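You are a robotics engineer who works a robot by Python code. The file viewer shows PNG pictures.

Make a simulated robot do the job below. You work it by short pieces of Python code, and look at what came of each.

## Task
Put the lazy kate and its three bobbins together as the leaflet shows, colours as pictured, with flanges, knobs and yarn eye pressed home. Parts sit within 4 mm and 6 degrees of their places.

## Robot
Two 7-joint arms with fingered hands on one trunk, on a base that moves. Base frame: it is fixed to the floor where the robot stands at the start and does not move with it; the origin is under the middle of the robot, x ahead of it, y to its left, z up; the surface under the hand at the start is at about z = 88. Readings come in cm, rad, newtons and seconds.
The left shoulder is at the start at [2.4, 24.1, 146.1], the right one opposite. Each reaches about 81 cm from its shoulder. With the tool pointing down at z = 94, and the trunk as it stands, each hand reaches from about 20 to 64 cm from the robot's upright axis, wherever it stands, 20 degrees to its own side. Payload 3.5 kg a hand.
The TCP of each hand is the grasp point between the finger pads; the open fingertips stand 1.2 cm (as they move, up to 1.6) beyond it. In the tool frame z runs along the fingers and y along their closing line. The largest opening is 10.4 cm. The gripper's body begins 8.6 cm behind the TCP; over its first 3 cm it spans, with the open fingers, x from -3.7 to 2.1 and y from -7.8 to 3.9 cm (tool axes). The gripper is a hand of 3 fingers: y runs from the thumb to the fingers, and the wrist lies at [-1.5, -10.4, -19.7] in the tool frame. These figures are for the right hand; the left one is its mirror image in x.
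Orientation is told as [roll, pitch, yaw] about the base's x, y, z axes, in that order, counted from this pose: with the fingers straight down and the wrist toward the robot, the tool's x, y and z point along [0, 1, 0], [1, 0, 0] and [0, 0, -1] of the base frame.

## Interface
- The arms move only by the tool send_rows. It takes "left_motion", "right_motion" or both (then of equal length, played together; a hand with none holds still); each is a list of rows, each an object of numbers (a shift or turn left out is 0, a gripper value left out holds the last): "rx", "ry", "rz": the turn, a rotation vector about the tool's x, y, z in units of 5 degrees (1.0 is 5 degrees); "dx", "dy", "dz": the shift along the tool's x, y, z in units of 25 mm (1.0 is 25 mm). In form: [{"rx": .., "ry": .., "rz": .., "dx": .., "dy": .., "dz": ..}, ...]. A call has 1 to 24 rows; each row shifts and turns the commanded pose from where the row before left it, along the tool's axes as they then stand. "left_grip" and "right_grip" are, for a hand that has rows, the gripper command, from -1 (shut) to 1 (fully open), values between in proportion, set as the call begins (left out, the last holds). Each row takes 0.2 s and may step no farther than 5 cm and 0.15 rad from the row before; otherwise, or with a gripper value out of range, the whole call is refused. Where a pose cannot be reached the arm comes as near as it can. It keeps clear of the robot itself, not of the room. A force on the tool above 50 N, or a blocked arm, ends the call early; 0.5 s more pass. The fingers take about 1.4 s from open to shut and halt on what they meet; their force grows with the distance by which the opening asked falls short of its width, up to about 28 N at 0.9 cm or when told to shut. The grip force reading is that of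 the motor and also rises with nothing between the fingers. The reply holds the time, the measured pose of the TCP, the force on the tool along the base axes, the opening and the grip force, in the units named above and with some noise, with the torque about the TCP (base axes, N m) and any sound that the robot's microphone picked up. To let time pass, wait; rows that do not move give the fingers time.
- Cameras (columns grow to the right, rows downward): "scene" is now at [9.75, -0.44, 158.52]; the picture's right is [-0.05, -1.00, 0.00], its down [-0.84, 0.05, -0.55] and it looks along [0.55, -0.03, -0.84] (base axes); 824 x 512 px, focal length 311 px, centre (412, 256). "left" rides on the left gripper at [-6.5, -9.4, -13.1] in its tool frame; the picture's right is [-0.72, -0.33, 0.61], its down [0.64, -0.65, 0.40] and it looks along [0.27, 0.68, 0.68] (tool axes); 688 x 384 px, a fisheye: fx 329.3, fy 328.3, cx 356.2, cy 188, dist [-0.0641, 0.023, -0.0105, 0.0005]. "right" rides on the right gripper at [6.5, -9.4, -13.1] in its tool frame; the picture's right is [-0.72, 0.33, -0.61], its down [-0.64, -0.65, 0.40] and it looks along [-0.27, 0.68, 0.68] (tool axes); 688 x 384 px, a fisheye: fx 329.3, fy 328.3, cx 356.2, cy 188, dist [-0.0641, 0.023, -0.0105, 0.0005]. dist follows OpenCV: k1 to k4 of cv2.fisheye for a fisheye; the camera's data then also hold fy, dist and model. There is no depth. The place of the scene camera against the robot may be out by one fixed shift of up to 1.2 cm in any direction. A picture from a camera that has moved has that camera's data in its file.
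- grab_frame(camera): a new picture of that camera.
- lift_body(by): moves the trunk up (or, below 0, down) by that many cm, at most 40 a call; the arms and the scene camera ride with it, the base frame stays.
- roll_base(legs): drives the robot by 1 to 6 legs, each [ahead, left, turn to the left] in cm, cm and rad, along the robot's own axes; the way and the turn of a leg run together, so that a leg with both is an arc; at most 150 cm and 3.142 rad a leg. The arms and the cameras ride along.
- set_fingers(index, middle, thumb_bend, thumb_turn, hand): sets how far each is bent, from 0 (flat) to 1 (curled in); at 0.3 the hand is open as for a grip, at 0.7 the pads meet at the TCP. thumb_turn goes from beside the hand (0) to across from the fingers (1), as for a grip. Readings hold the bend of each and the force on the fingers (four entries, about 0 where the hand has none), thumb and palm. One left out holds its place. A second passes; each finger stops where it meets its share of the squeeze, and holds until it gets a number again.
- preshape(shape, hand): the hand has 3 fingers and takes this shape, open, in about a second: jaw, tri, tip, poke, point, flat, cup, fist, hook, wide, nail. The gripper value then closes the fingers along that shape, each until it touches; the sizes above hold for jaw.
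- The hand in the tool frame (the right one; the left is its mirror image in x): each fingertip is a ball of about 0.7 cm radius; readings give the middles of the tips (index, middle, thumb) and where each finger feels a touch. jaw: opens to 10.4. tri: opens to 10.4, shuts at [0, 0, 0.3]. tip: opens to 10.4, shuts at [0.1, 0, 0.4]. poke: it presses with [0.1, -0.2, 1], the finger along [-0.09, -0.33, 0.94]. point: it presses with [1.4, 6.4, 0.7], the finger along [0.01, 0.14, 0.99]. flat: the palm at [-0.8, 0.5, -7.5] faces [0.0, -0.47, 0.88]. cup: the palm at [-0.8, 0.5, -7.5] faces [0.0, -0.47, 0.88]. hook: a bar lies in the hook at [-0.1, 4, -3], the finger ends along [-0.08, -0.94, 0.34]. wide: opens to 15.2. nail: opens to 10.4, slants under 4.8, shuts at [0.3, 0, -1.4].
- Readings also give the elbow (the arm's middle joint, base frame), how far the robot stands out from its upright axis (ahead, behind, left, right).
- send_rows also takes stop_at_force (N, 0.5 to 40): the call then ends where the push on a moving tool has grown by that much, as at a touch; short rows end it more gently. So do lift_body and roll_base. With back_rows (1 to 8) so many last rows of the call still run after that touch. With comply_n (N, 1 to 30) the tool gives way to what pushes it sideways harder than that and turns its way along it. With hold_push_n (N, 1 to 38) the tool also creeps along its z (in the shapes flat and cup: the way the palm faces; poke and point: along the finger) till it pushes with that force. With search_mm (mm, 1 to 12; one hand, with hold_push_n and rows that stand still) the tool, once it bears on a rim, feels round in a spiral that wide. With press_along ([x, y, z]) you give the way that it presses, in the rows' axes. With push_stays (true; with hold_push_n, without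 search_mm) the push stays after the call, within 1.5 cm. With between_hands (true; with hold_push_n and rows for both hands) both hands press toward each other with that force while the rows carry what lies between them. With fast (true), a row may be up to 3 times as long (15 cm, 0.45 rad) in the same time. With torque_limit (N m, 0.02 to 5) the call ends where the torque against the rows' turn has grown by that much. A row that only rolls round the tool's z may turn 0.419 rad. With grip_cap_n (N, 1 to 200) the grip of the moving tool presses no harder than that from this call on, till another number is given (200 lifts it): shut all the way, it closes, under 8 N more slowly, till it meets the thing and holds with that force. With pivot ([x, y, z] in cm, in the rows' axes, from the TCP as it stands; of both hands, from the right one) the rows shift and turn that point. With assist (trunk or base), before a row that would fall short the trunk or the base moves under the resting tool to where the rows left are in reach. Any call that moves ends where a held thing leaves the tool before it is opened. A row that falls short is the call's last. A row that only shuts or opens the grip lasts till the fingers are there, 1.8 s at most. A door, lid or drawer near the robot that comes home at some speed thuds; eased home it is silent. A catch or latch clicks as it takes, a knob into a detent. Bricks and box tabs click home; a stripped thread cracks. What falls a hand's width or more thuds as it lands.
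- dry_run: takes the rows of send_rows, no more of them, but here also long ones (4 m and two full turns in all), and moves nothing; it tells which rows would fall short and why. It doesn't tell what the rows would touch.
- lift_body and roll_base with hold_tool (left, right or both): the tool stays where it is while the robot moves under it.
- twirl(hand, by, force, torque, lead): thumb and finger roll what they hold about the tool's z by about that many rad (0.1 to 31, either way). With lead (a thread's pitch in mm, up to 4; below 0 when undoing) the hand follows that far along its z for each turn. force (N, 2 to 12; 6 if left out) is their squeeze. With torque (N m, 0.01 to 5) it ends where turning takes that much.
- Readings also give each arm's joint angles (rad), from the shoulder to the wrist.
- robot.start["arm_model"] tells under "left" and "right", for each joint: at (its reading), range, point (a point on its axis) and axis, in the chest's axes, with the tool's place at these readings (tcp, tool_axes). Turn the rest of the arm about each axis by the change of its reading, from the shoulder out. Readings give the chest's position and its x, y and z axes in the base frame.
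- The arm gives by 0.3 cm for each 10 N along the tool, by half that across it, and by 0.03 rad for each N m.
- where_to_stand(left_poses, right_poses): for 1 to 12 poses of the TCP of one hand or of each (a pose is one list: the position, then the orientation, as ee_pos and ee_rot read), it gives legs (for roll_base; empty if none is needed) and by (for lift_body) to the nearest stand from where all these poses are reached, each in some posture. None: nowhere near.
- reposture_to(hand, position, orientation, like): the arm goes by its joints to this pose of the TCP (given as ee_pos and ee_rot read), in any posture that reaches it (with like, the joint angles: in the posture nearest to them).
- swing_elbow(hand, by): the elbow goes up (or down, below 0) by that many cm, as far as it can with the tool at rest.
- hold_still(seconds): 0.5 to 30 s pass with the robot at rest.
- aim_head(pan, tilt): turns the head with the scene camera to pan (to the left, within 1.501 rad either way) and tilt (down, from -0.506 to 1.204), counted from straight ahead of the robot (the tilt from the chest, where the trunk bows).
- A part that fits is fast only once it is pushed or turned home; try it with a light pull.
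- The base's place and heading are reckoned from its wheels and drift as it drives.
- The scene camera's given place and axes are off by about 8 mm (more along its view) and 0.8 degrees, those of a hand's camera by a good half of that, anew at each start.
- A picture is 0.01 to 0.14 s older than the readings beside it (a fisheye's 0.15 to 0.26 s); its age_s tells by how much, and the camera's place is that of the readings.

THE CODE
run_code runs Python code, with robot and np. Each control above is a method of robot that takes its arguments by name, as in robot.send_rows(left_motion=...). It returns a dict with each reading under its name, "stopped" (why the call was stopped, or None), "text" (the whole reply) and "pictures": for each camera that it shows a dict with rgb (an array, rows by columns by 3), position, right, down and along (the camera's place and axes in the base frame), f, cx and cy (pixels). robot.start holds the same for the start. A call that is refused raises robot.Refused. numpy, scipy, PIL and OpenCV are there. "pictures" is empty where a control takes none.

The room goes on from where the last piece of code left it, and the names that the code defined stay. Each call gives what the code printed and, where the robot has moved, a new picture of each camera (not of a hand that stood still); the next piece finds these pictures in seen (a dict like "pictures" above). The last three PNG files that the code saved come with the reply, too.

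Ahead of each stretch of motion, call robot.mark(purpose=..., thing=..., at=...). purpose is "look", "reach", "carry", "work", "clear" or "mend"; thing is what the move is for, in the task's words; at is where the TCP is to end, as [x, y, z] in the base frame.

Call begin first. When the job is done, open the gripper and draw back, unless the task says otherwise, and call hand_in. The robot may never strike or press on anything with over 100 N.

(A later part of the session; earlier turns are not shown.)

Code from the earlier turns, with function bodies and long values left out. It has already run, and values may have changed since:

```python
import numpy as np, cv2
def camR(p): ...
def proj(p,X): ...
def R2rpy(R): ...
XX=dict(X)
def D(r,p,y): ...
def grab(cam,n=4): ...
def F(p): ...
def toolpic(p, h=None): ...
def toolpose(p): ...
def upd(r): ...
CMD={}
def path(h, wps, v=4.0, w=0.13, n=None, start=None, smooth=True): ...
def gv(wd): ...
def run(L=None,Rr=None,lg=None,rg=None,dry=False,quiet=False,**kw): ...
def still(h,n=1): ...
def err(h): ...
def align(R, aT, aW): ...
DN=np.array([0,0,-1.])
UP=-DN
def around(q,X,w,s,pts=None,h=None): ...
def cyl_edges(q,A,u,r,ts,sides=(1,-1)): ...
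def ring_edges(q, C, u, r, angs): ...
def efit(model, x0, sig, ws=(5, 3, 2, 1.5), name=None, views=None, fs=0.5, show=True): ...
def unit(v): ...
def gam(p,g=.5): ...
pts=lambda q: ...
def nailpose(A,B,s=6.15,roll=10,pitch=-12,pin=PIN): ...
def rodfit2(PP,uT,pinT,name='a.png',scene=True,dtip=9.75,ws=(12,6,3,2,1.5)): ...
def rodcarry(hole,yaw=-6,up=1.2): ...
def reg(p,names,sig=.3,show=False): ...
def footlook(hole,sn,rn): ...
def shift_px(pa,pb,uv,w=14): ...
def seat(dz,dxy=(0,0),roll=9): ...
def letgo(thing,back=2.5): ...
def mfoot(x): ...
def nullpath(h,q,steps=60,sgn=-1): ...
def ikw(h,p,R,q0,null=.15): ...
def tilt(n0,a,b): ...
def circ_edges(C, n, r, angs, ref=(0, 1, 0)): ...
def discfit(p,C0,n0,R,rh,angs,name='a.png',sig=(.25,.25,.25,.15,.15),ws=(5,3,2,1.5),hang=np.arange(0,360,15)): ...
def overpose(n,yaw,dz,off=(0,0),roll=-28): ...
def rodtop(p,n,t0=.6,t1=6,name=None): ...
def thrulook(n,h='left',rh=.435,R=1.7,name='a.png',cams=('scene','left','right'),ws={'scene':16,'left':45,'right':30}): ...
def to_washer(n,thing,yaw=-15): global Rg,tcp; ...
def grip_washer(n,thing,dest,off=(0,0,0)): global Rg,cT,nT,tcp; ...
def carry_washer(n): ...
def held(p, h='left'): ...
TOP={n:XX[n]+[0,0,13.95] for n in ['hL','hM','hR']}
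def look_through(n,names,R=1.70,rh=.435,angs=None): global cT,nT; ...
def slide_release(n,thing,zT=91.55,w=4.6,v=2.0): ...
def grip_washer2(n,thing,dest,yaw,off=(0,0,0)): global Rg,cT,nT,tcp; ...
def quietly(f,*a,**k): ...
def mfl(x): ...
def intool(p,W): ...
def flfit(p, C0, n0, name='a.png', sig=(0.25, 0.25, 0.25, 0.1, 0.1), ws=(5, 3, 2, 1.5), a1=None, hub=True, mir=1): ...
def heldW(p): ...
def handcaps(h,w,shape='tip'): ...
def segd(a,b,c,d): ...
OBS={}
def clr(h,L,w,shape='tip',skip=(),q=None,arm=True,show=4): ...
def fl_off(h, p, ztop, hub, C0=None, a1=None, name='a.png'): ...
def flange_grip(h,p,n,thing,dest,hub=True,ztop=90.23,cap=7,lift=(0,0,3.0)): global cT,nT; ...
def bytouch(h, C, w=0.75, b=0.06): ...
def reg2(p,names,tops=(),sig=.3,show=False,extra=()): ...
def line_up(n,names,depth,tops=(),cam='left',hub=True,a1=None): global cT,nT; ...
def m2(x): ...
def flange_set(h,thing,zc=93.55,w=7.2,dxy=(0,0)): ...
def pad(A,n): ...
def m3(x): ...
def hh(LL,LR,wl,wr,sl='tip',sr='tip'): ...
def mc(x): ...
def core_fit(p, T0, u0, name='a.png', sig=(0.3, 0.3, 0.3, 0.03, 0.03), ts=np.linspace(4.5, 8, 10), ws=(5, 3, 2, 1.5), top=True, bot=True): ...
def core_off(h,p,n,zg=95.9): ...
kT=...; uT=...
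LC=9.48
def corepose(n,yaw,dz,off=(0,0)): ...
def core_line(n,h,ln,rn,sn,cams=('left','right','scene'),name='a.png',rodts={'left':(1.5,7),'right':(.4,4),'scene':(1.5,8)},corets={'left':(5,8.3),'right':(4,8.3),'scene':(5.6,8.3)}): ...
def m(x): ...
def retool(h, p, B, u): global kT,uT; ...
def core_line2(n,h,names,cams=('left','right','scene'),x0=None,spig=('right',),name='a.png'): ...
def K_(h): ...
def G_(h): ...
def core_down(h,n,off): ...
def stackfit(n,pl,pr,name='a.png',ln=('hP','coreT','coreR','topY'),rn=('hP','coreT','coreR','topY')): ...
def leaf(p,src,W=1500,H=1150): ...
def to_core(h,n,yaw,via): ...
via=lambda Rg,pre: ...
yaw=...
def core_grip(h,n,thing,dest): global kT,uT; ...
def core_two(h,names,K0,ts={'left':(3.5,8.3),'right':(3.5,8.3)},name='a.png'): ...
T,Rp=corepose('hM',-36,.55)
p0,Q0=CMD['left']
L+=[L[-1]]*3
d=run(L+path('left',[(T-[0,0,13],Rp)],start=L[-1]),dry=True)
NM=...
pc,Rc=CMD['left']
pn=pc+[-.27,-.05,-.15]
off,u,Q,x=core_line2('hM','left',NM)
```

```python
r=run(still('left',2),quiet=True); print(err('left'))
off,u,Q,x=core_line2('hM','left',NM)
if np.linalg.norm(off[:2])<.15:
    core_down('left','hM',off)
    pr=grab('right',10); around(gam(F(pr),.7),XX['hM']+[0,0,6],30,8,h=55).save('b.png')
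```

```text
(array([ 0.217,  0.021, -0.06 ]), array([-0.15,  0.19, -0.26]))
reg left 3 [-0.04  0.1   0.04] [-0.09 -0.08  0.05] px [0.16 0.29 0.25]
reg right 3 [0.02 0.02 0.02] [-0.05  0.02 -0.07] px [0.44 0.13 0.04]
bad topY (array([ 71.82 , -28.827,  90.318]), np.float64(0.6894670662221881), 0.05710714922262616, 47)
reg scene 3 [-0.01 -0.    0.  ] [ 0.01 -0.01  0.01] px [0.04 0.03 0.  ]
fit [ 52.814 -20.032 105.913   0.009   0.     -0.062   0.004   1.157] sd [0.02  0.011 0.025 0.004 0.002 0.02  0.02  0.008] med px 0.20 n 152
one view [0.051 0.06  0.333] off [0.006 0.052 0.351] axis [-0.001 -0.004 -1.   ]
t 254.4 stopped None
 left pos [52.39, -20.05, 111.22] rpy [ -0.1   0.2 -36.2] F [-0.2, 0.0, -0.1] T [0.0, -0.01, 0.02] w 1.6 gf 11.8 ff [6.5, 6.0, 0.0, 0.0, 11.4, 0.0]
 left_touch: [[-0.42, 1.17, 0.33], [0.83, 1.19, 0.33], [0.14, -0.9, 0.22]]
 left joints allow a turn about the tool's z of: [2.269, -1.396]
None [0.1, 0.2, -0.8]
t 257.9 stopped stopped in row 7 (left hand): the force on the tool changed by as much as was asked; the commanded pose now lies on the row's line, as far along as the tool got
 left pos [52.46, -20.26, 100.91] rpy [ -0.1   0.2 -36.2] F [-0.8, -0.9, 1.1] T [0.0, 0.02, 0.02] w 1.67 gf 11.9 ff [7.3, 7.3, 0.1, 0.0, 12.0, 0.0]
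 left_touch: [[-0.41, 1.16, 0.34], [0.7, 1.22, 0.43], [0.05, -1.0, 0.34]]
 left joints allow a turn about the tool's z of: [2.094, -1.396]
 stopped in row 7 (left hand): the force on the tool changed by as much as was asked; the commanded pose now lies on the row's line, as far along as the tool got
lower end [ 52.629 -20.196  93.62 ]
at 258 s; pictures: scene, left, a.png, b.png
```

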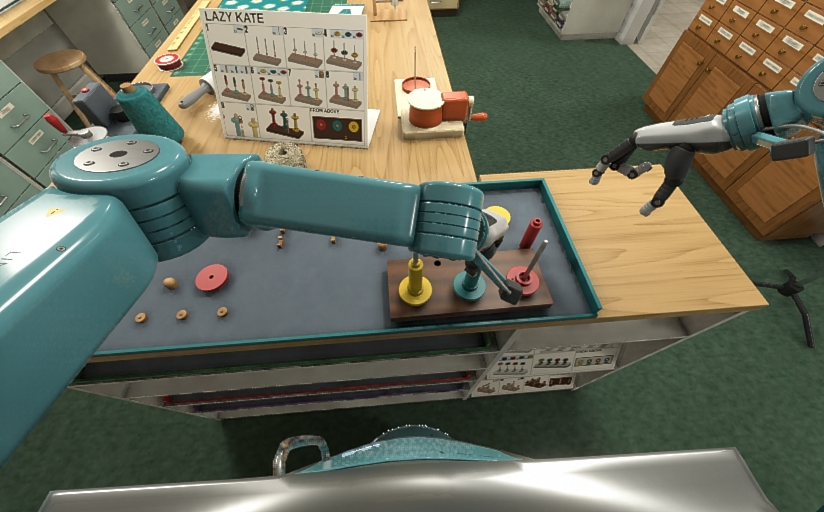

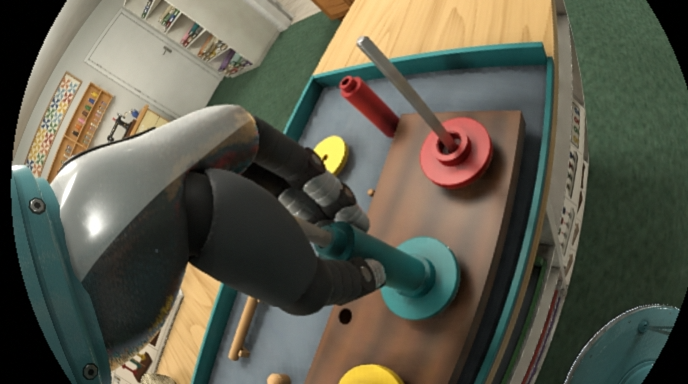

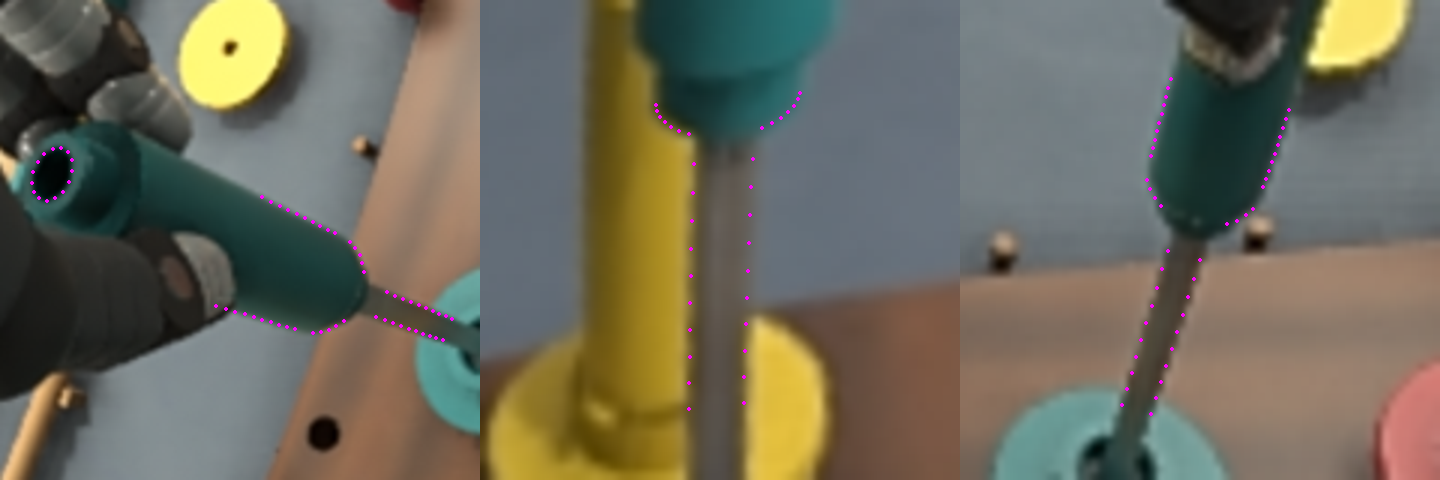

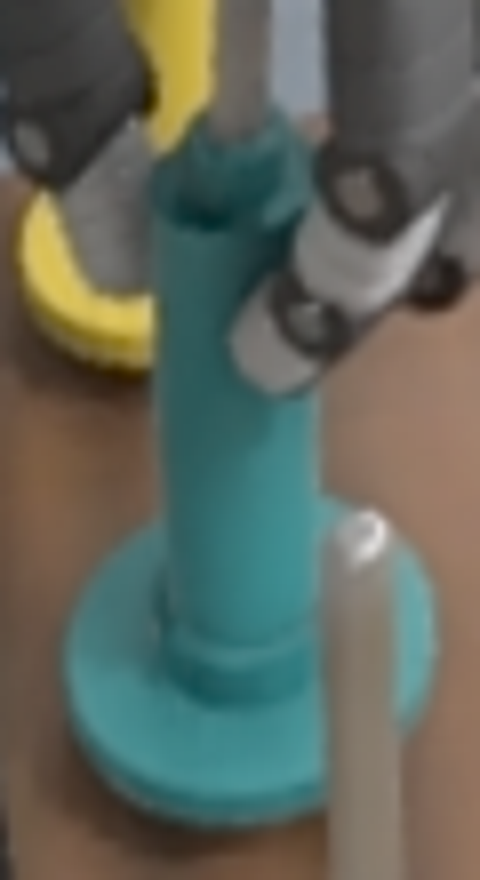

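```python
def campix(h,p,R,X):
    qt=toolpic(grab(h,1)); return np.round(proj(qt,(np.array(X)-np.array(p))@R))
for p,R in(([57,-5,109],D(-10,0,-25)),([57,-5,109],D(-15,0,-40)),([57,-5,108.5],D(-5,-10,-35)),([57,-5,108.5],D(-15,-12,-35)),([57,-5,108.5],D(-15,12,-35))):
    print(np.round(np.degrees(R2rpy(R))),campix('left',p,R,[TOP['hR'],TOP['hR']+[0,0,5],XX['hP'],XX['topY']]).tolist())
OBS['cM']=(XX['hM']+[0,0,2],XX['hM']+[0,0,10.2],1.2)
pr0,Qr0=CMD['right']
via=lambda Rg,pre:[(pre+[-1,-3.5,4.5],D(4,0,(40+yaw)/2))]
for yaw in(10,25,40,55):
    L,g,Rg=to_core('right','coreR',yaw,via); clr('right',L+[(g,Rg)],4,'jaw',skip=('coreR',))
    b=np.r_[XX['hR'][:2],113.6]; L2=path('right',[(g,Rg),(g+[0,0,17],Rg),(b,Rg),(b-[0,0,13],Rg)],start=L[-1],smooth=False,v=4.5)
    d,s=quietly(run,None,L+L2,dry=True); print(yaw,s[:200])
```

```text
[-10.   0. -25.] [[574.0, 35.0], [567.0, -14.0], [480.0, 226.0], [452.0, 107.0]]
[-15.   0. -40.] [[512.0, 39.0], [504.0, -5.0], [447.0, 232.0], [397.0, 130.0]]
[ -5. -10. -35.] [[538.0, 22.0], [517.0, -25.0], [492.0, 235.0], [448.0, 133.0]]
[-15. -12. -35.] [[539.0, 61.0], [527.0, 15.0], [472.0, 261.0], [434.0, 162.0]]
[-15.  12. -35.] [[526.0, 15.0], [526.0, -29.0], [436.0, 200.0], [390.0, 84.0]]
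right 7 [((2.6, 'cam', 6), 'rodhR'), ((7.3, 'cam', 6), 'rodhM'), ((8.7, 'cam', 6), 'cM'), ((16.6, 'cam', 6), 'rodhL')]
10 dry 17 every row is in reach
right fingertips at the last pose, as now bent (base frame): [[57.9, -29.2, 100.3], [53.5, -30.9, 105.4], [49.3, -30.7, 100.4]]

right 6 [((2.9, 'cam', 5), 'rodhR'), ((10.1, 'cam', 5), 'rodhM'), ((11.1, 'cam', 5), 'cM'), ((19.6, 'cam', 5), 'rodhL')]
25 dry 16 every row is in reach
right fingertips at the last pose, as now bent (base frame): [[57.6, -28.2, 100.3], [53.8, -31.0, 105.4], [49.7, -31.8, 100.4]]

right 6 [((4.7, 'cam', 5), 'rodhR'), ((13.2, 'cam', 5), 'rodhM'), ((13.8, 'cam', 5), 'cM'), ((20.3, 'idx2', 5), 'post')]
40 dry 16 every row is in reach
right fingertips at the last pose, as now bent (base frame): [[57.0, -27.2, 100.3], [54.0, -30.9, 105.4], [50.3, -32.8, 100.4]]

right 6 [((7.0, 'cam', 5), 'rodhR'), ((13.9, 'idx', 5), 'cM'), ((14.5, 'palm', 5), 'rodhM'), ((20.2, 'idx2', 5), 'post')]
55 dry 16 every row is in reach
right fingertips at the last pose, as now bent (base frame): [[56.2, -26.5, 100.3], [54.2, -30.8, 105.4], [51.1, -33.6, 100.4]]
at 258 s; pictures: scene
```

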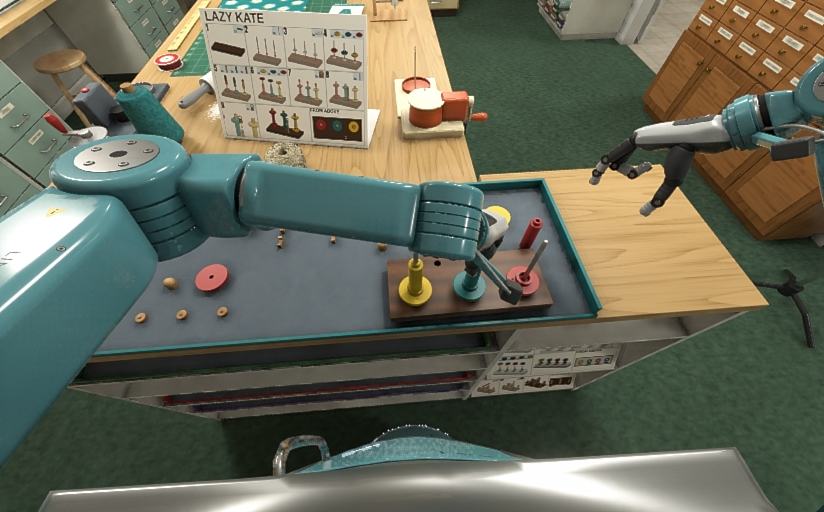

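```python
p0,Q0=CMD['left']; Rw_=D(-26,-5,-25); pw=np.array([57.5,-4.5,108.5]); print(campix('left',pw,Rw_,[TOP['hR'],TOP['hR']+[0,0,5],XX['hP'],XX['topY']]).tolist())
LL=path('left',[(p0+[0,0,5.2],Q0),(p0+[1.2,2.0,8.2],Q0),([56.5,-11,109.3],D(-16,-3,-30)),(pw,Rw_)],v=3.6)
yaw=40; LR,g,Rg=to_core('right','coreR',yaw,via); LR=[(pr0,Qr0)]*2+LR
n=max(len(LL),len(LR))+3; clr('left',LL[1:],4,'jaw'); hh(pad(LL,n),pad(LR,n),4,4,'jaw','jaw')
d=run(pad(LL,n),pad(LR,n),dry=True)
if 'every row' in d['text']:
    robot.mark(purpose='clear',thing='teal core',at=list(pw))
    r=run(still('left',1),lg=gv(4.0),quiet=True); print(r.get('left_touch'),r['left_gripper_width'])
    robot.mark(purpose='reach',thing='red core',at=list(g))
    r=robot.preshape(shape='jaw',hand='right'); upd(r)
    r=run(pad(LL,n),pad(LR,n),rg=gv(4.0)); print(err('right'),r['right_joint angles'],r['right_fingertips'],r['left_joint angles'])
    core_off('right',grab('right',8),'coreR')
```

```text
[[573.0, 98.0], [577.0, 52.0], [456.0, 267.0], [438.0, 157.0]]
left 7 [((1.3, 'idx2', 0), 'rodhM'), ((2.6, 'idx2', 0), 'cM'), ((2.6, 'thb2', 3), 'rodhL'), ((5.3, 'thb2', 3), 'cL')]
hands (18.0, 'idx', 'idx', 3)
dry 11 every row is in reach
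left fingertips at the last pose, as now bent (base frame): [[58.5, -5.8, 108.7], [59.1, -4.5, 108.0], [55.9, -4.1, 108.2]]
right fingertips at the last pose, as now bent (base frame): [[67.0, -30.8, 100.2], [64.0, -34.4, 105.3], [60.3, -36.3, 100.3]]
None 3.91
t 262.6 stopped None
 left pos [57.17, -4.5, 108.51] rpy [-25.9  -5.  -24.8] F [0.3, 0.5, 0.5] T [0.0, 0.01, -0.04] w 3.94 gf 0.1 ff [0.1, 0.0, 0.0, 0.1, 0.1, 0.0]
 right pos [63.66, -33.34, 100.48] rpy [ 0.1 -0.3 39.8] F [-1.0, 0.4, 1.2] T [0.02, 0.0, 0.02] w 4.04 gf 0.1 ff [0.0, 0.0, 0.1, 0.1, 0.0, 0.0]
 left_mean force: [-0.05, 0.0, 0.14]
 right_mean force: [0.12, -0.09, 0.46]
 left joints allow a turn about the tool's z of: [3.316, -2.967]
 right joints allow a turn about the tool's z of: [2.269, -2.793]
(array([-0.063,  0.18 , -0.132]), array([ 0.22, -0.12, -0.3 ])) [0.555, 0.707, -0.314, 1.834, 0.998, -1.379, -0.182] [[0.61, 2.76, 0.41], [-1.09, 2.73, 0.39], [0.01, -2.82, 0.35]] [1.342, 0.778, -1.381, 2.065, 1.077, -0.85, 1.026]
core offset [-0.064 -0.227 -4.168] (np.float64(0.4243668777334459), 0.011415951282966852, 48)
at 263 s; pictures: scene, right, left
```

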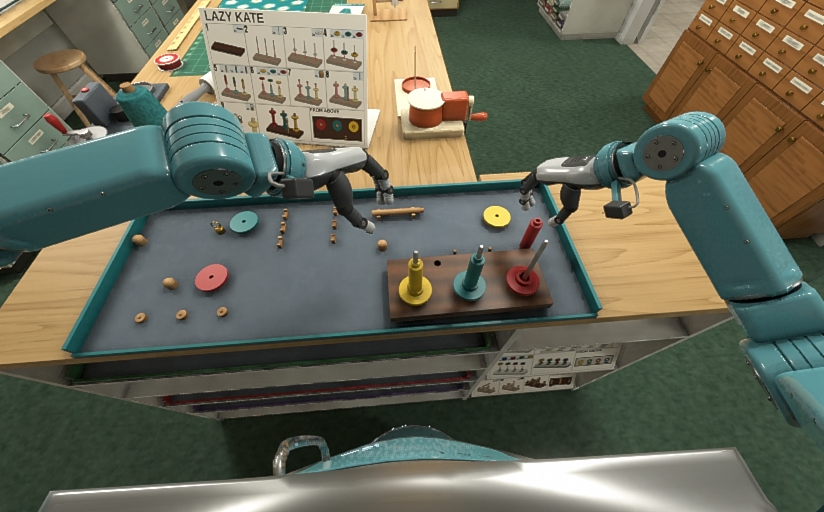

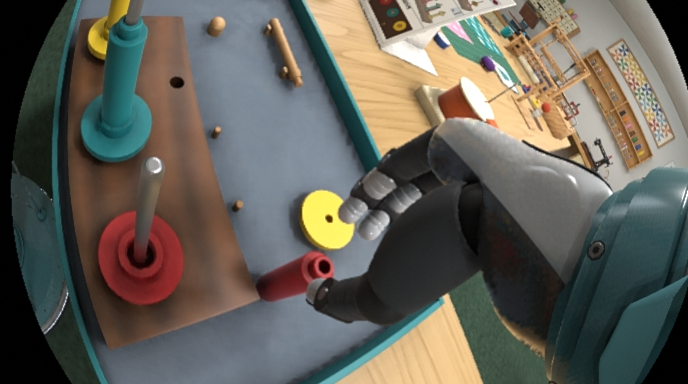

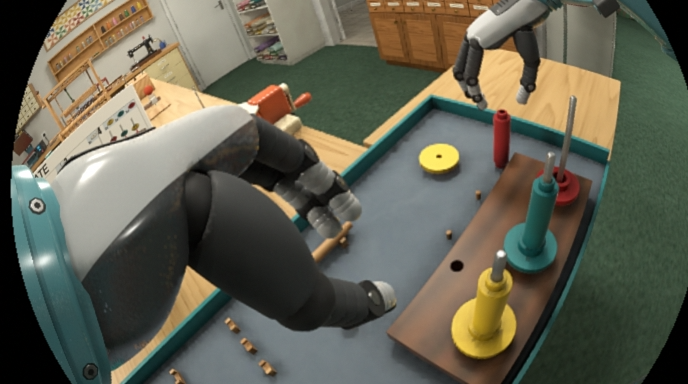

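```python
ok=core_grip('right','coreR','red core','hR')
if ok: core_two('right',{'left':['hP','topY'],'right':['hP','topY']},np.array([-.18,.1,-2.2]),ts={'left':(3.8,8.3)},name='b.png')
```

```text
core offset [-0.064 -0.226 -4.168] (np.float64(0.4247858236422467), 0.01100787903355821, 48)
None None
core offset [-0.163 -0.001 -0.104] (np.float64(0.4271181391898379), 0.011598891782826193, 48)
t 266.0 stopped None
 right pos [63.71, -33.64, 96.45] rpy [ 0.1 -0.3 39.8] F [-0.2, 0.3, -0.3] T [-0.03, 0.02, -0.01] w 1.72 gf 6.9 ff [3.8, 1.4, 0.0, 0.1, 5.6, 0.1]
 left_mean force: [-0.03, 0.01, -0.24]
 right_mean force: [0.12, 0.11, 0.26]
 right_touch: [[0.42, 0.84, 0.42], [-0.75, 1.12, 0.3], [-0.08, -1.08, 0.3]]
 right joints allow a turn about the tool's z of: [2.443, -2.793]
[[0.64, 1.26, 0.39], [-1.1, 1.56, 0.37], [0.05, -1.69, 0.3]]
[[0.63, 1.2, 0.5], [-1.08, 1.55, 0.37], [0.05, -1.69, 0.3]] [[0.29, 0.93, 0.42], [-0.88, 1.08, 0.25], [-0.03, -1.15, 0.33]]
fit [-0.419  0.213 -1.53   0.008  0.014] sd [0.055 0.077 0.101 0.005 0.006] med px 0.14 n 54
[-0.419  0.213 -1.53 ] [ 0.008 -0.014  1.   ] [-0.016 -0.003 -1.   ]
reg right 2 [0.08 0.01 0.02] [-0.    0.08 -0.02] px [0.05 0.13]
reg left 2 [-0.09  0.04  0.03] [-0.05 -0.07  0.04] px [0.24 0.12]
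fit [ 63.832 -33.663 103.001   0.01    0.024   1.155] sd [0.044 0.029 0.038 0.006 0.004 0.01 ] med px 0.29 n 70
[-0.194  0.174 -2.062] [-0.012 -0.023  1.   ] [-0.008 -0.02  -1.   ]
at 268 s; pictures: scene, right, a.png, b.png
```

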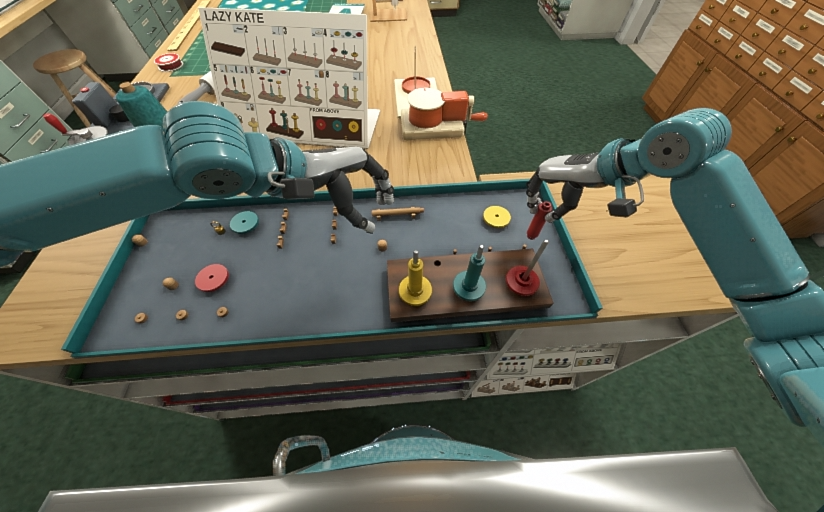

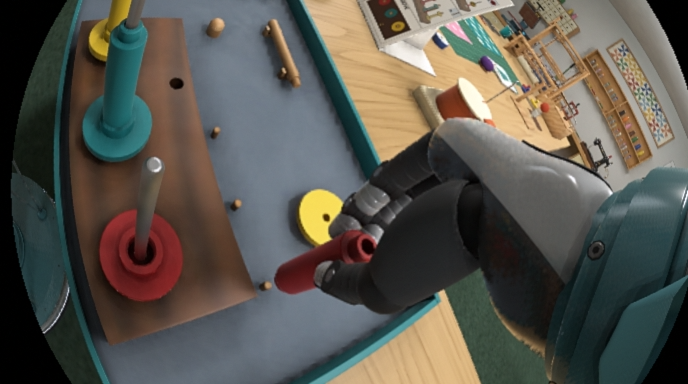

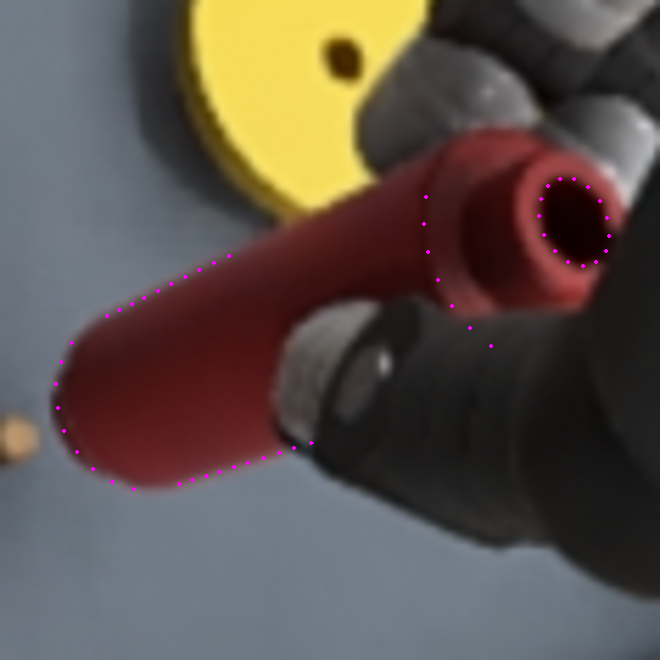

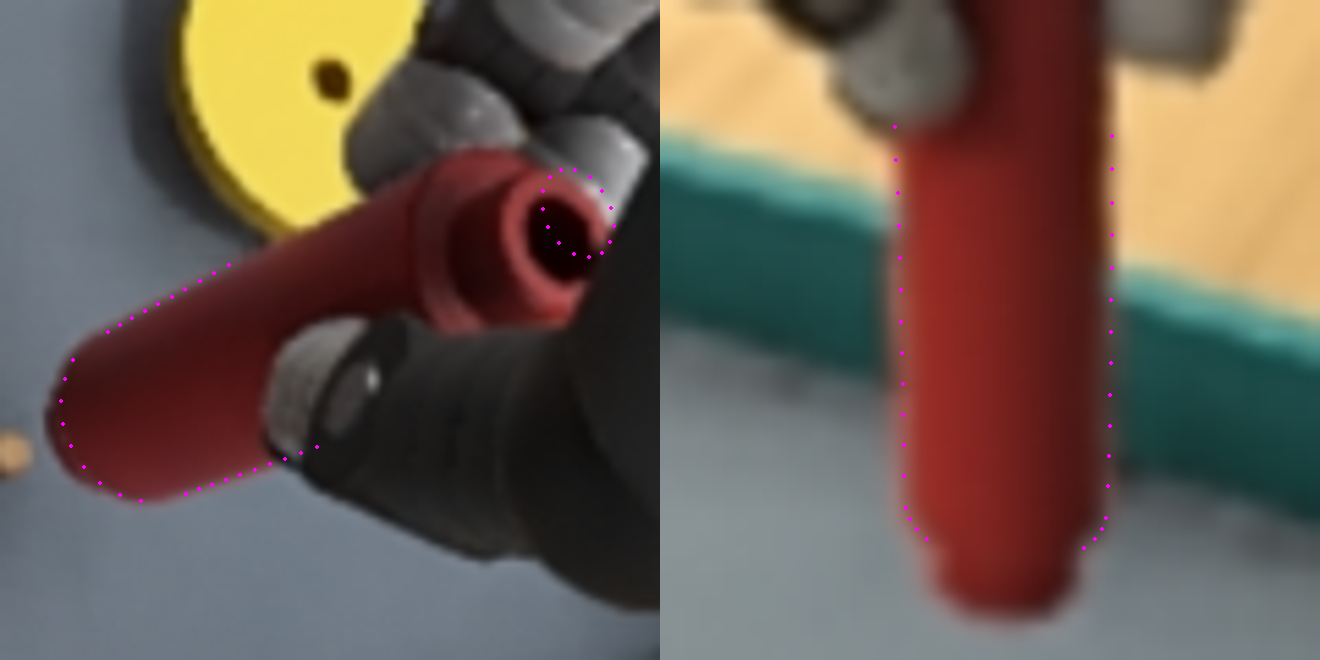

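```python
core_two('right',{'left':['hP','topY'],'right':['hP','topY']},np.array([-.25,-.02,-1.85]),ts={'left':(3.8,8.3)},name='b.png')
OBS.pop('coreR',None)
T,Rp=corepose('hR',36,.6); p0,Q0=CMD['right']
L=path('right',[(p0+[-.3,0,6.5],Q0),([61.3,-32.8,113.3],Q0),(T+[2.8,-1.0,1.1],Rp),(T,Rp)],v=3.4); L+=[L[-1]]*4
print(np.round([p for p,_ in L],1)[:-4]); clr('right',L,2,'jaw')
d=run(None,L+path('right',[(T-[0,0,13],Rp)],start=L[-1]),dry=True)
if 'every row' in d['text'] and abs(kT[2]+1.85)<.3:
    r=run(None,L); print(err('right'),r['right_joint angles'],r['right_elbow'])
    NM={'left':['hP','topY'],'right':['hP','topY'],'scene':['hP','topY','topR','topT']}
    off,u,Q,x=core_line2('hR','right',NM,spig=())
```

```text
reg right 2 [0.08 0.   0.02] [-0.    0.08 -0.02] px [0.05 0.13]
reg left 2 [-0.09  0.04  0.03] [-0.05 -0.07  0.04] px [0.24 0.12]
fit [ 63.852 -33.82  102.631   0.      0.001   1.168] sd [0.04  0.012 0.041 0.005 0.002 0.009] med px 0.17 n 76
[-0.327  0.086 -1.692] [-0.001 -0.001  1.   ] [ 0.002  0.003 -1.   ]
[[ 63.5 -33.7 102.6]
 [ 63.3 -33.7 105.7]
 [ 63.  -33.6 108.8]
 [ 62.1 -33.2 112.1]
 [ 60.5 -32.4 113.9]
 [ 57.5 -31.3 114.9]
 [ 54.6 -30.2 114.7]
 [ 53.4 -29.8 114. ]]
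right 12 [((7.0, 'mid2', 11), 'rodhR'), ((10.8, 'idx2', 11), 'rodhM'), ((12.7, 'idx2', 7), 'cM'), ((19.3, 'idx2', 11), 'rodhL')]
dry 17 every row is in reach
right fingertips at the last pose, as now bent (base frame): [[54.0, -28.6, 100.6], [55.3, -29.8, 100.6], [52.0, -30.7, 100.7]]
t 270.1 stopped None
 right pos [53.23, -29.97, 114.03] rpy [ 0.3 -0.4 36.1] F [0.4, -0.2, -0.6] T [0.02, 0.02, 0.01] w 1.59 gf 12.1 ff [8.1, 4.6, 0.0, 0.0, 11.4, 0.0]
 left_mean force: [0.27, 0.06, -0.07]
 right_mean force: [-0.09, -0.11, -0.4]
 right_touch: [[0.31, 0.91, 0.44], [-0.81, 1.13, 0.36], [0.07, -1.17, 0.29]]
 right joints allow a turn about the tool's z of: [2.269, -3.491]
(array([-0.126,  0.149, -0.04 ]), array([ 0.45, -0.07, -0.02])) [0.752, 0.883, -0.304, 2.353, 1.206, -1.679, 0.389] [34.22, -55.54, 115.91]
reg left 2 [-0.09  0.03  0.01] [-0.03 -0.08  0.03] px [0.19 0.03]
bad hP (array([ 59.039, -14.251,  91.609]), np.float64(0.8131481117076947), 0.05700134404038093, 48)
bad topY (array([ 72.346, -29.176,  90.318]), np.float64(0.6421996713841028), 0.028331630391673746, 48)
Traceback (most recent call last):
  File "code161", line 10, in <module>
    off,u,Q,x=core_line2('hR','right',NM,spig=())
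              ~~~~~~~~~~^^^^^^^^^^^^^^^^^^^^^^^^^
  File "code142", line 11, in core_line2
    P={c:grab(c,10) for c in cams}; Q={c:reg2(P[c],names[c]) for c in cams}
                                         ~~~~^^^^^^^^^^^^^^^
  File "code120", line 9, in reg2
    s=least_squares(lambda d:np.r_[((proj(adj(p,None,d),W)-uv)/sig).ravel(),d/S_],np.zeros(6),loss='cauchy',f_scale=2,x_scale=S_)
  File "code120", line 9, in <lambda>
    s=least_squares(lambda d:np.r_[((proj(adj(p,None,d),W)-uv)/sig).ravel(),d/S_],np.zeros(6),loss='cauchy',f_scale=2,x_scale=S_)
                                     ~~~~^^^^^^^^^^^^^^^^^
ValueError: operands could not be broadcast together with shapes (0,) (3,)
at 270 s; pictures: scene, right, b.png
```

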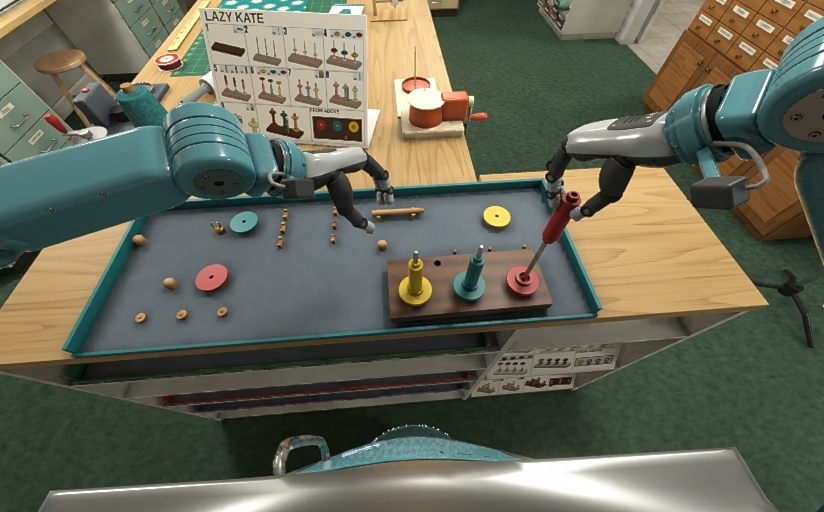

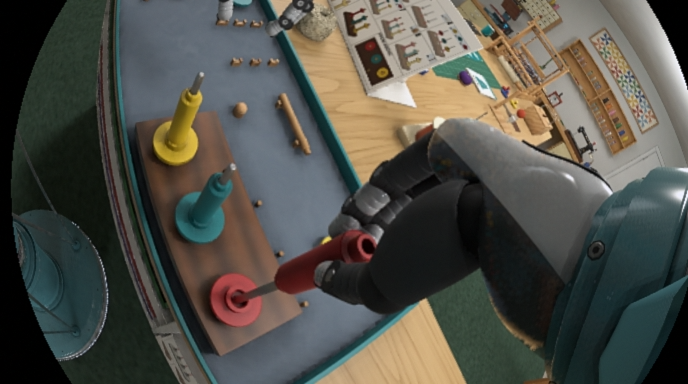

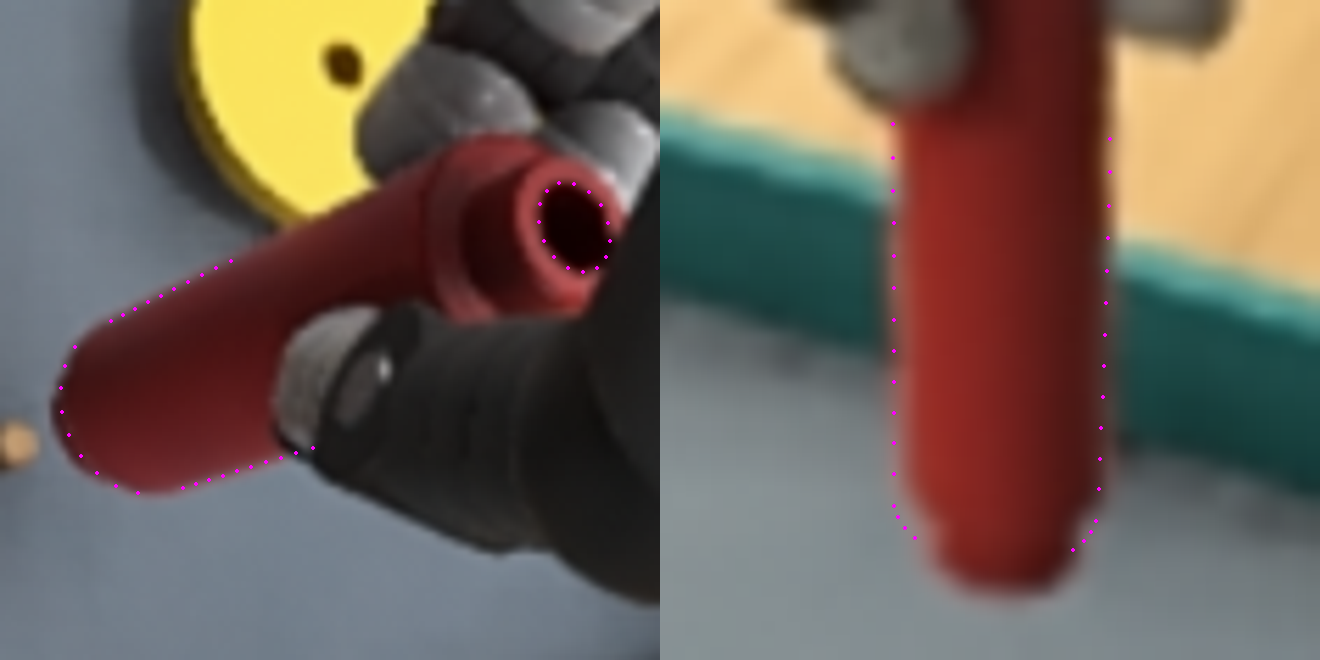

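```python
def core_side(n,views,B0,name='a.png'):
    # views: [(picture, core range, rod range)]
    def m(x):
        B=x[:3]; u=-tilt(UP,x[3],x[4]); K=B-LC*u; T=TOP[n]+[x[5],x[6],0]; v=unit(XX[n]-T); R=x[7]; o=[]
        for q,ct,rt_,sp in views:
            o+=[(q,*cyl_edges(q,K,u,R,np.linspace(*ct,10))),(q,*cyl_edges(q,T,v,.35,np.linspace(*rt_,10)))]
            o+=[(q,*ring_edges(q,B,-u,.83,np.r_[np.linspace(-85,-30,6),np.linspace(30,85,6)]))] if sp else [(q,*ring_edges(q,B-.87*u,-u,R,np.r_[np.linspace(-75,-40,4),np.linspace(40,75,4)]))]
        return o
    x=efit(m,np.r_[B0,0,0,-.05,0,1.16],[.25,.25,.25,.02,.02,.2,.2,.03],ws=(3.5,2.5,1.5,1.2),name=name)
    off=x[:3]-TOP[n]-[x[5],x[6],0]; print('off',off,'axis',-tilt(UP,x[3],x[4])); return off,x
def red_line():
    ql=reg2(grab('left',10),['hP','topY']); qs=reg2(grab('scene',10),['hP','topY','topR','topT'])
    pt,Rt=toolpose(grab('right',1)); B0=pt+Rt@(kT+LC*uT); print(B0-TOP['hR'])
    return core_side('hR',[(ql,(3.8,8.3),(.6,6),True),(qs,(3.8,8.3),(1.5,8),False)],B0)
off,x=red_line()
```

```text
reg left 2 [-0.09  0.03  0.01] [-0.03 -0.08  0.03] px [0.18 0.02]
reg scene 4 [-0.01 -0.    0.02] [ 0.01 -0.01  0.01] px [0.04 0.04 0.05 0.08]
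[-0.117  0.21   0.559]
fit [ 53.421 -30.086 106.34    0.022   0.009  -0.016  -0.023   1.178] sd [0.026 0.057 0.034 0.008 0.016 0.033 0.049 0.012] med px 0.21 n 107
off [-0.225 -0.038  0.776] axis [-0.022 -0.009 -1.   ]
at 270 s; pictures: a.png
```

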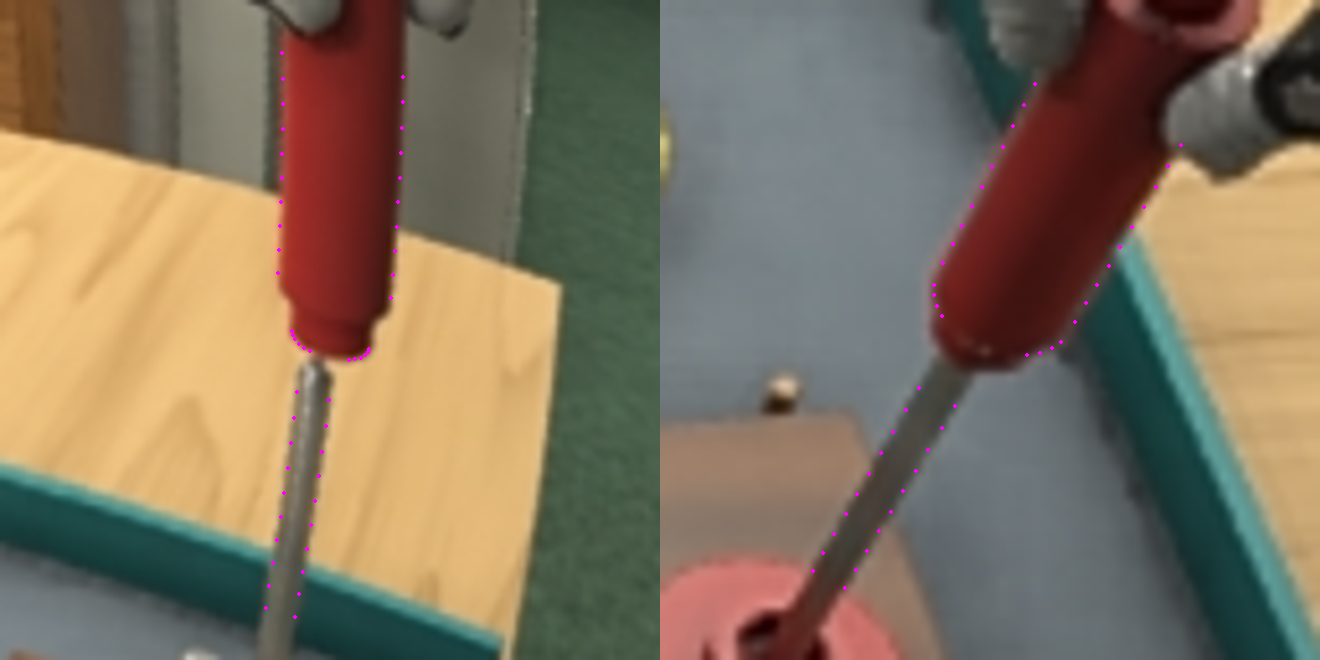

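```python
def own_y(h,n,x,name='b.png'):
    p=grab(h,10); q=F(p); Bx=x[:3]; T0=TOP[n]+[x[5],x[6],0]
    def m(z):
        B=Bx+[0,z[0],0]; u=-tilt(UP,x[3],z[2]); K=B-LC*u; T=T0+[0,z[1],0]; v=unit(XX[n]+[0,z[1]+z[3],0]-T)
        return [(q,*cyl_edges(q,K,u,1.17,np.linspace(5.4,8.4,14))),(q,*cyl_edges(q,T,v,.35,np.linspace(2.2,8,14))),(q,*ring_edges(q,K+[0,0,z[4]],-u,.43,np.arange(0,360,24)))]
    z=efit(m,np.r_[0,0,x[4],0,0],[.3,.3,.02,.1,.3],ws=(4,2.5,1.5,1.2),name=name); print('y off',Bx[1]+z[0]-T0[1]-z[1],'axis',-tilt(UP,x[3],z[2]))
own_y('right','hR',x)
```

```text
fit [ 0.263  0.169 -0.007  0.029 -0.289] sd [0.011 0.035 0.002 0.084 0.014] med px 0.19 n 75
y off 0.05580053307950697 axis [-0.022  0.007 -1.   ]
at 270 s; pictures: b.png
```

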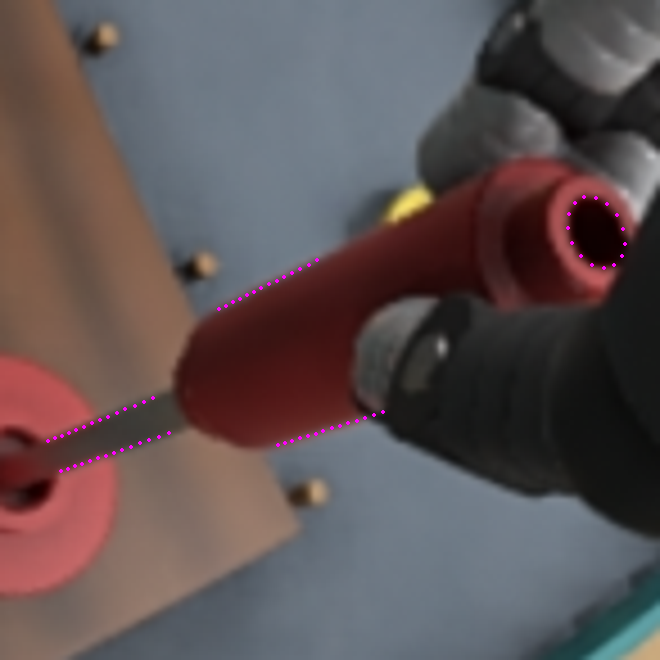

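```python
pc,Rc=CMD['right']; Bc=pc+Rc@(kT+LC*uT); Rn=align(np.eye(3),unit(np.array([-.012,0,-1])),DN)@Rc
pn=Bc+[.22,-.03,-.4]-Rn@(kT+LC*uT)
r=run(None,[(pn,Rn)]*4,quiet=True); print(err('right'))
off,x=red_line(); own_y('right','hR',x)
```

```text
(array([-0.177,  0.045, -0.065]), array([ 0.39,  0.16, -0.11]))
reg left 2 [-0.08  0.04  0.03] [-0.05 -0.07  0.05] px [0.24 0.11]
reg scene 4 [-0.01 -0.    0.01] [ 0.01 -0.01  0.01] px [0.05 0.02 0.05 0.08]
[0.021 0.067 0.133]
fit [ 53.692 -30.149 105.929   0.012   0.009  -0.015  -0.036   1.173] sd [0.025 0.057 0.035 0.008 0.017 0.032 0.047 0.012] med px 0.16 n 104
off [ 0.045 -0.089  0.365] axis [-0.012 -0.009 -1.   ]
fit [ 0.17   0.102  0.003  0.011 -0.192] sd [0.013 0.04  0.003 0.091 0.019] med px 0.30 n 66
y off -0.020497880311983324 axis [-0.012 -0.003 -1.   ]
at 271 s; pictures: scene, right, a.png, b.png
```

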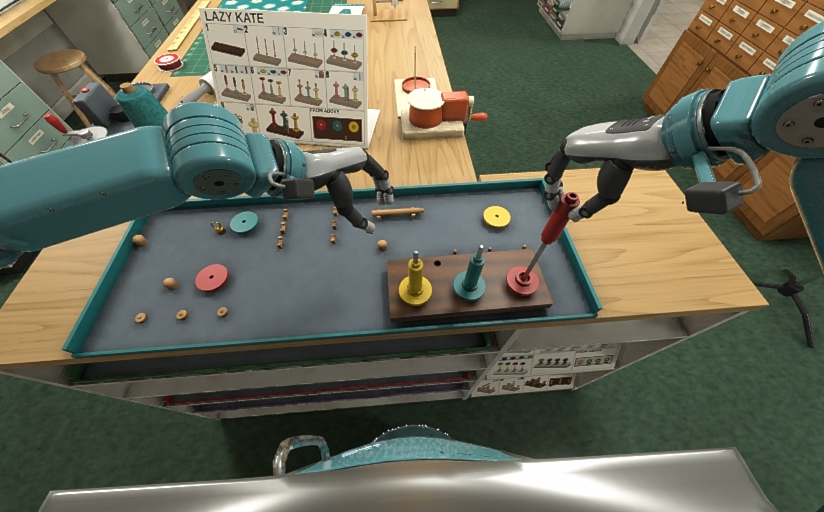

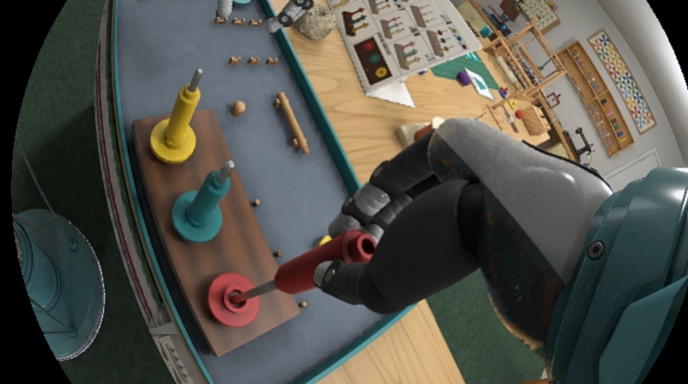

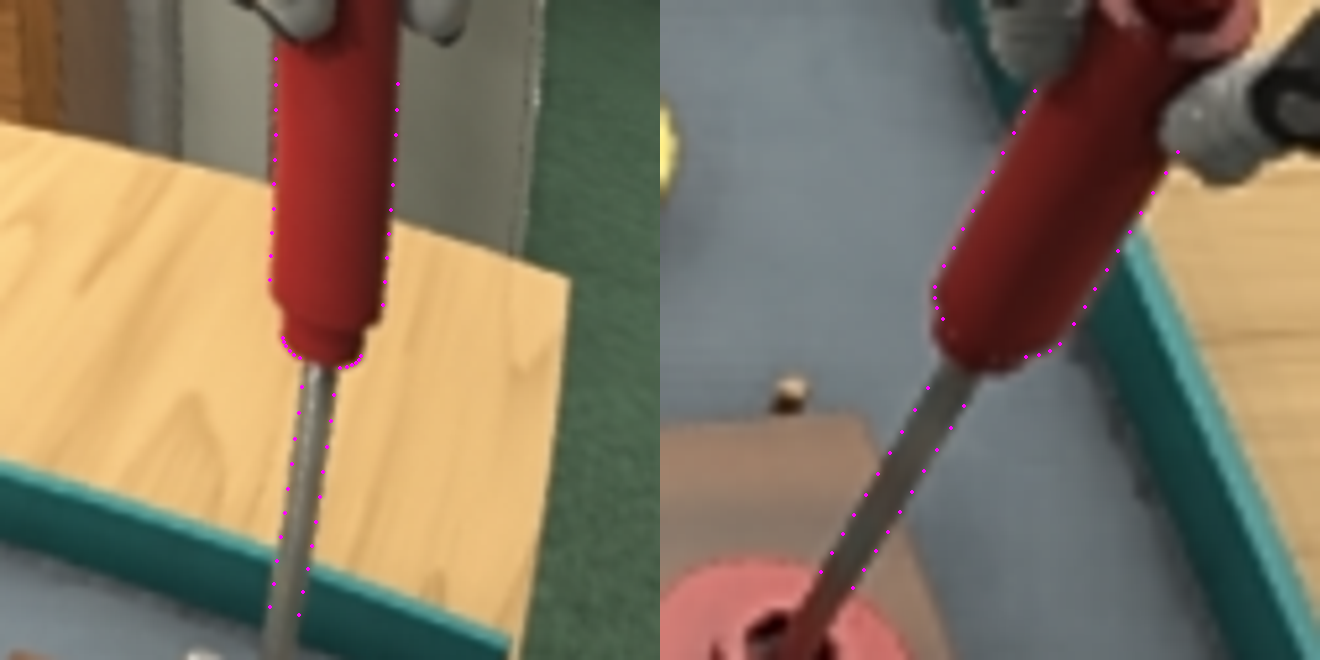

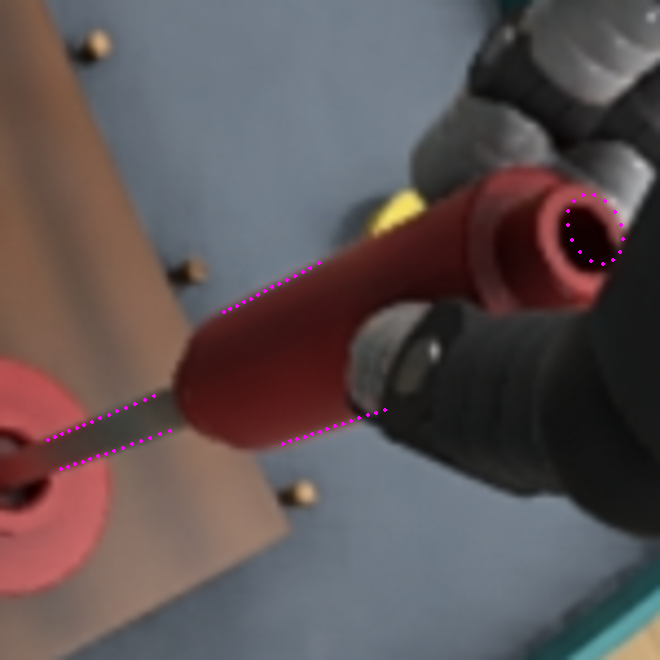

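```python
core_down('right','hR',np.array([.08,-.03,.37]))
pr=grab('right',10); around(gam(F(pr),.7),XX['hR']+[0,0,4],70,5).save('b.png')
pl=grab('left',10); around(gam(F(pl),.7),XX['hR']+[0,0,7],40,8,h=55).save('a.png')
```

```text
t 272.7 stopped None
 right pos [53.28, -29.78, 111.72] rpy [ 0.  -0.8 36. ] F [0.1, -0.5, -0.1] T [0.03, 0.01, 0.0] w 1.59 gf 12.1 ff [8.1, 4.6, 0.0, 0.0, 11.3, 0.0]
 right_touch: [[0.27, 0.86, 0.43], [-0.77, 1.11, 0.31], [-0.08, -1.1, 0.32]]
 right joints allow a turn about the tool's z of: [2.618, -3.665]
None [0.2, 0.8, -0.3]
t 276.4 stopped stopped in row 7 (right hand): the force on the tool changed by as much as was asked; the commanded pose now lies on the row's line, as far along as the tool got
 right pos [53.4, -29.78, 101.18] rpy [-0.1 -0.7 36. ] F [-0.9, 1.1, 0.8] T [-0.03, 0.01, 0.02] w 1.53 gf 12.5 ff [7.6, 4.9, 0.0, 0.1, 11.3, 0.0]
 right_touch: [[0.3, 0.79, 0.39], [-0.72, 1.11, 0.36], [0.08, -1.21, 0.28]]
 right joints allow a turn about the tool's z of: [1.047, -3.665]
 stopped in row 7 (right hand): the force on the tool changed by as much as was asked; the commanded pose now lies on the row's line, as far along as the tool got
lower end [ 53.917 -29.847  93.362]
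at 276 s; pictures: scene, right, b.png, a.png
```

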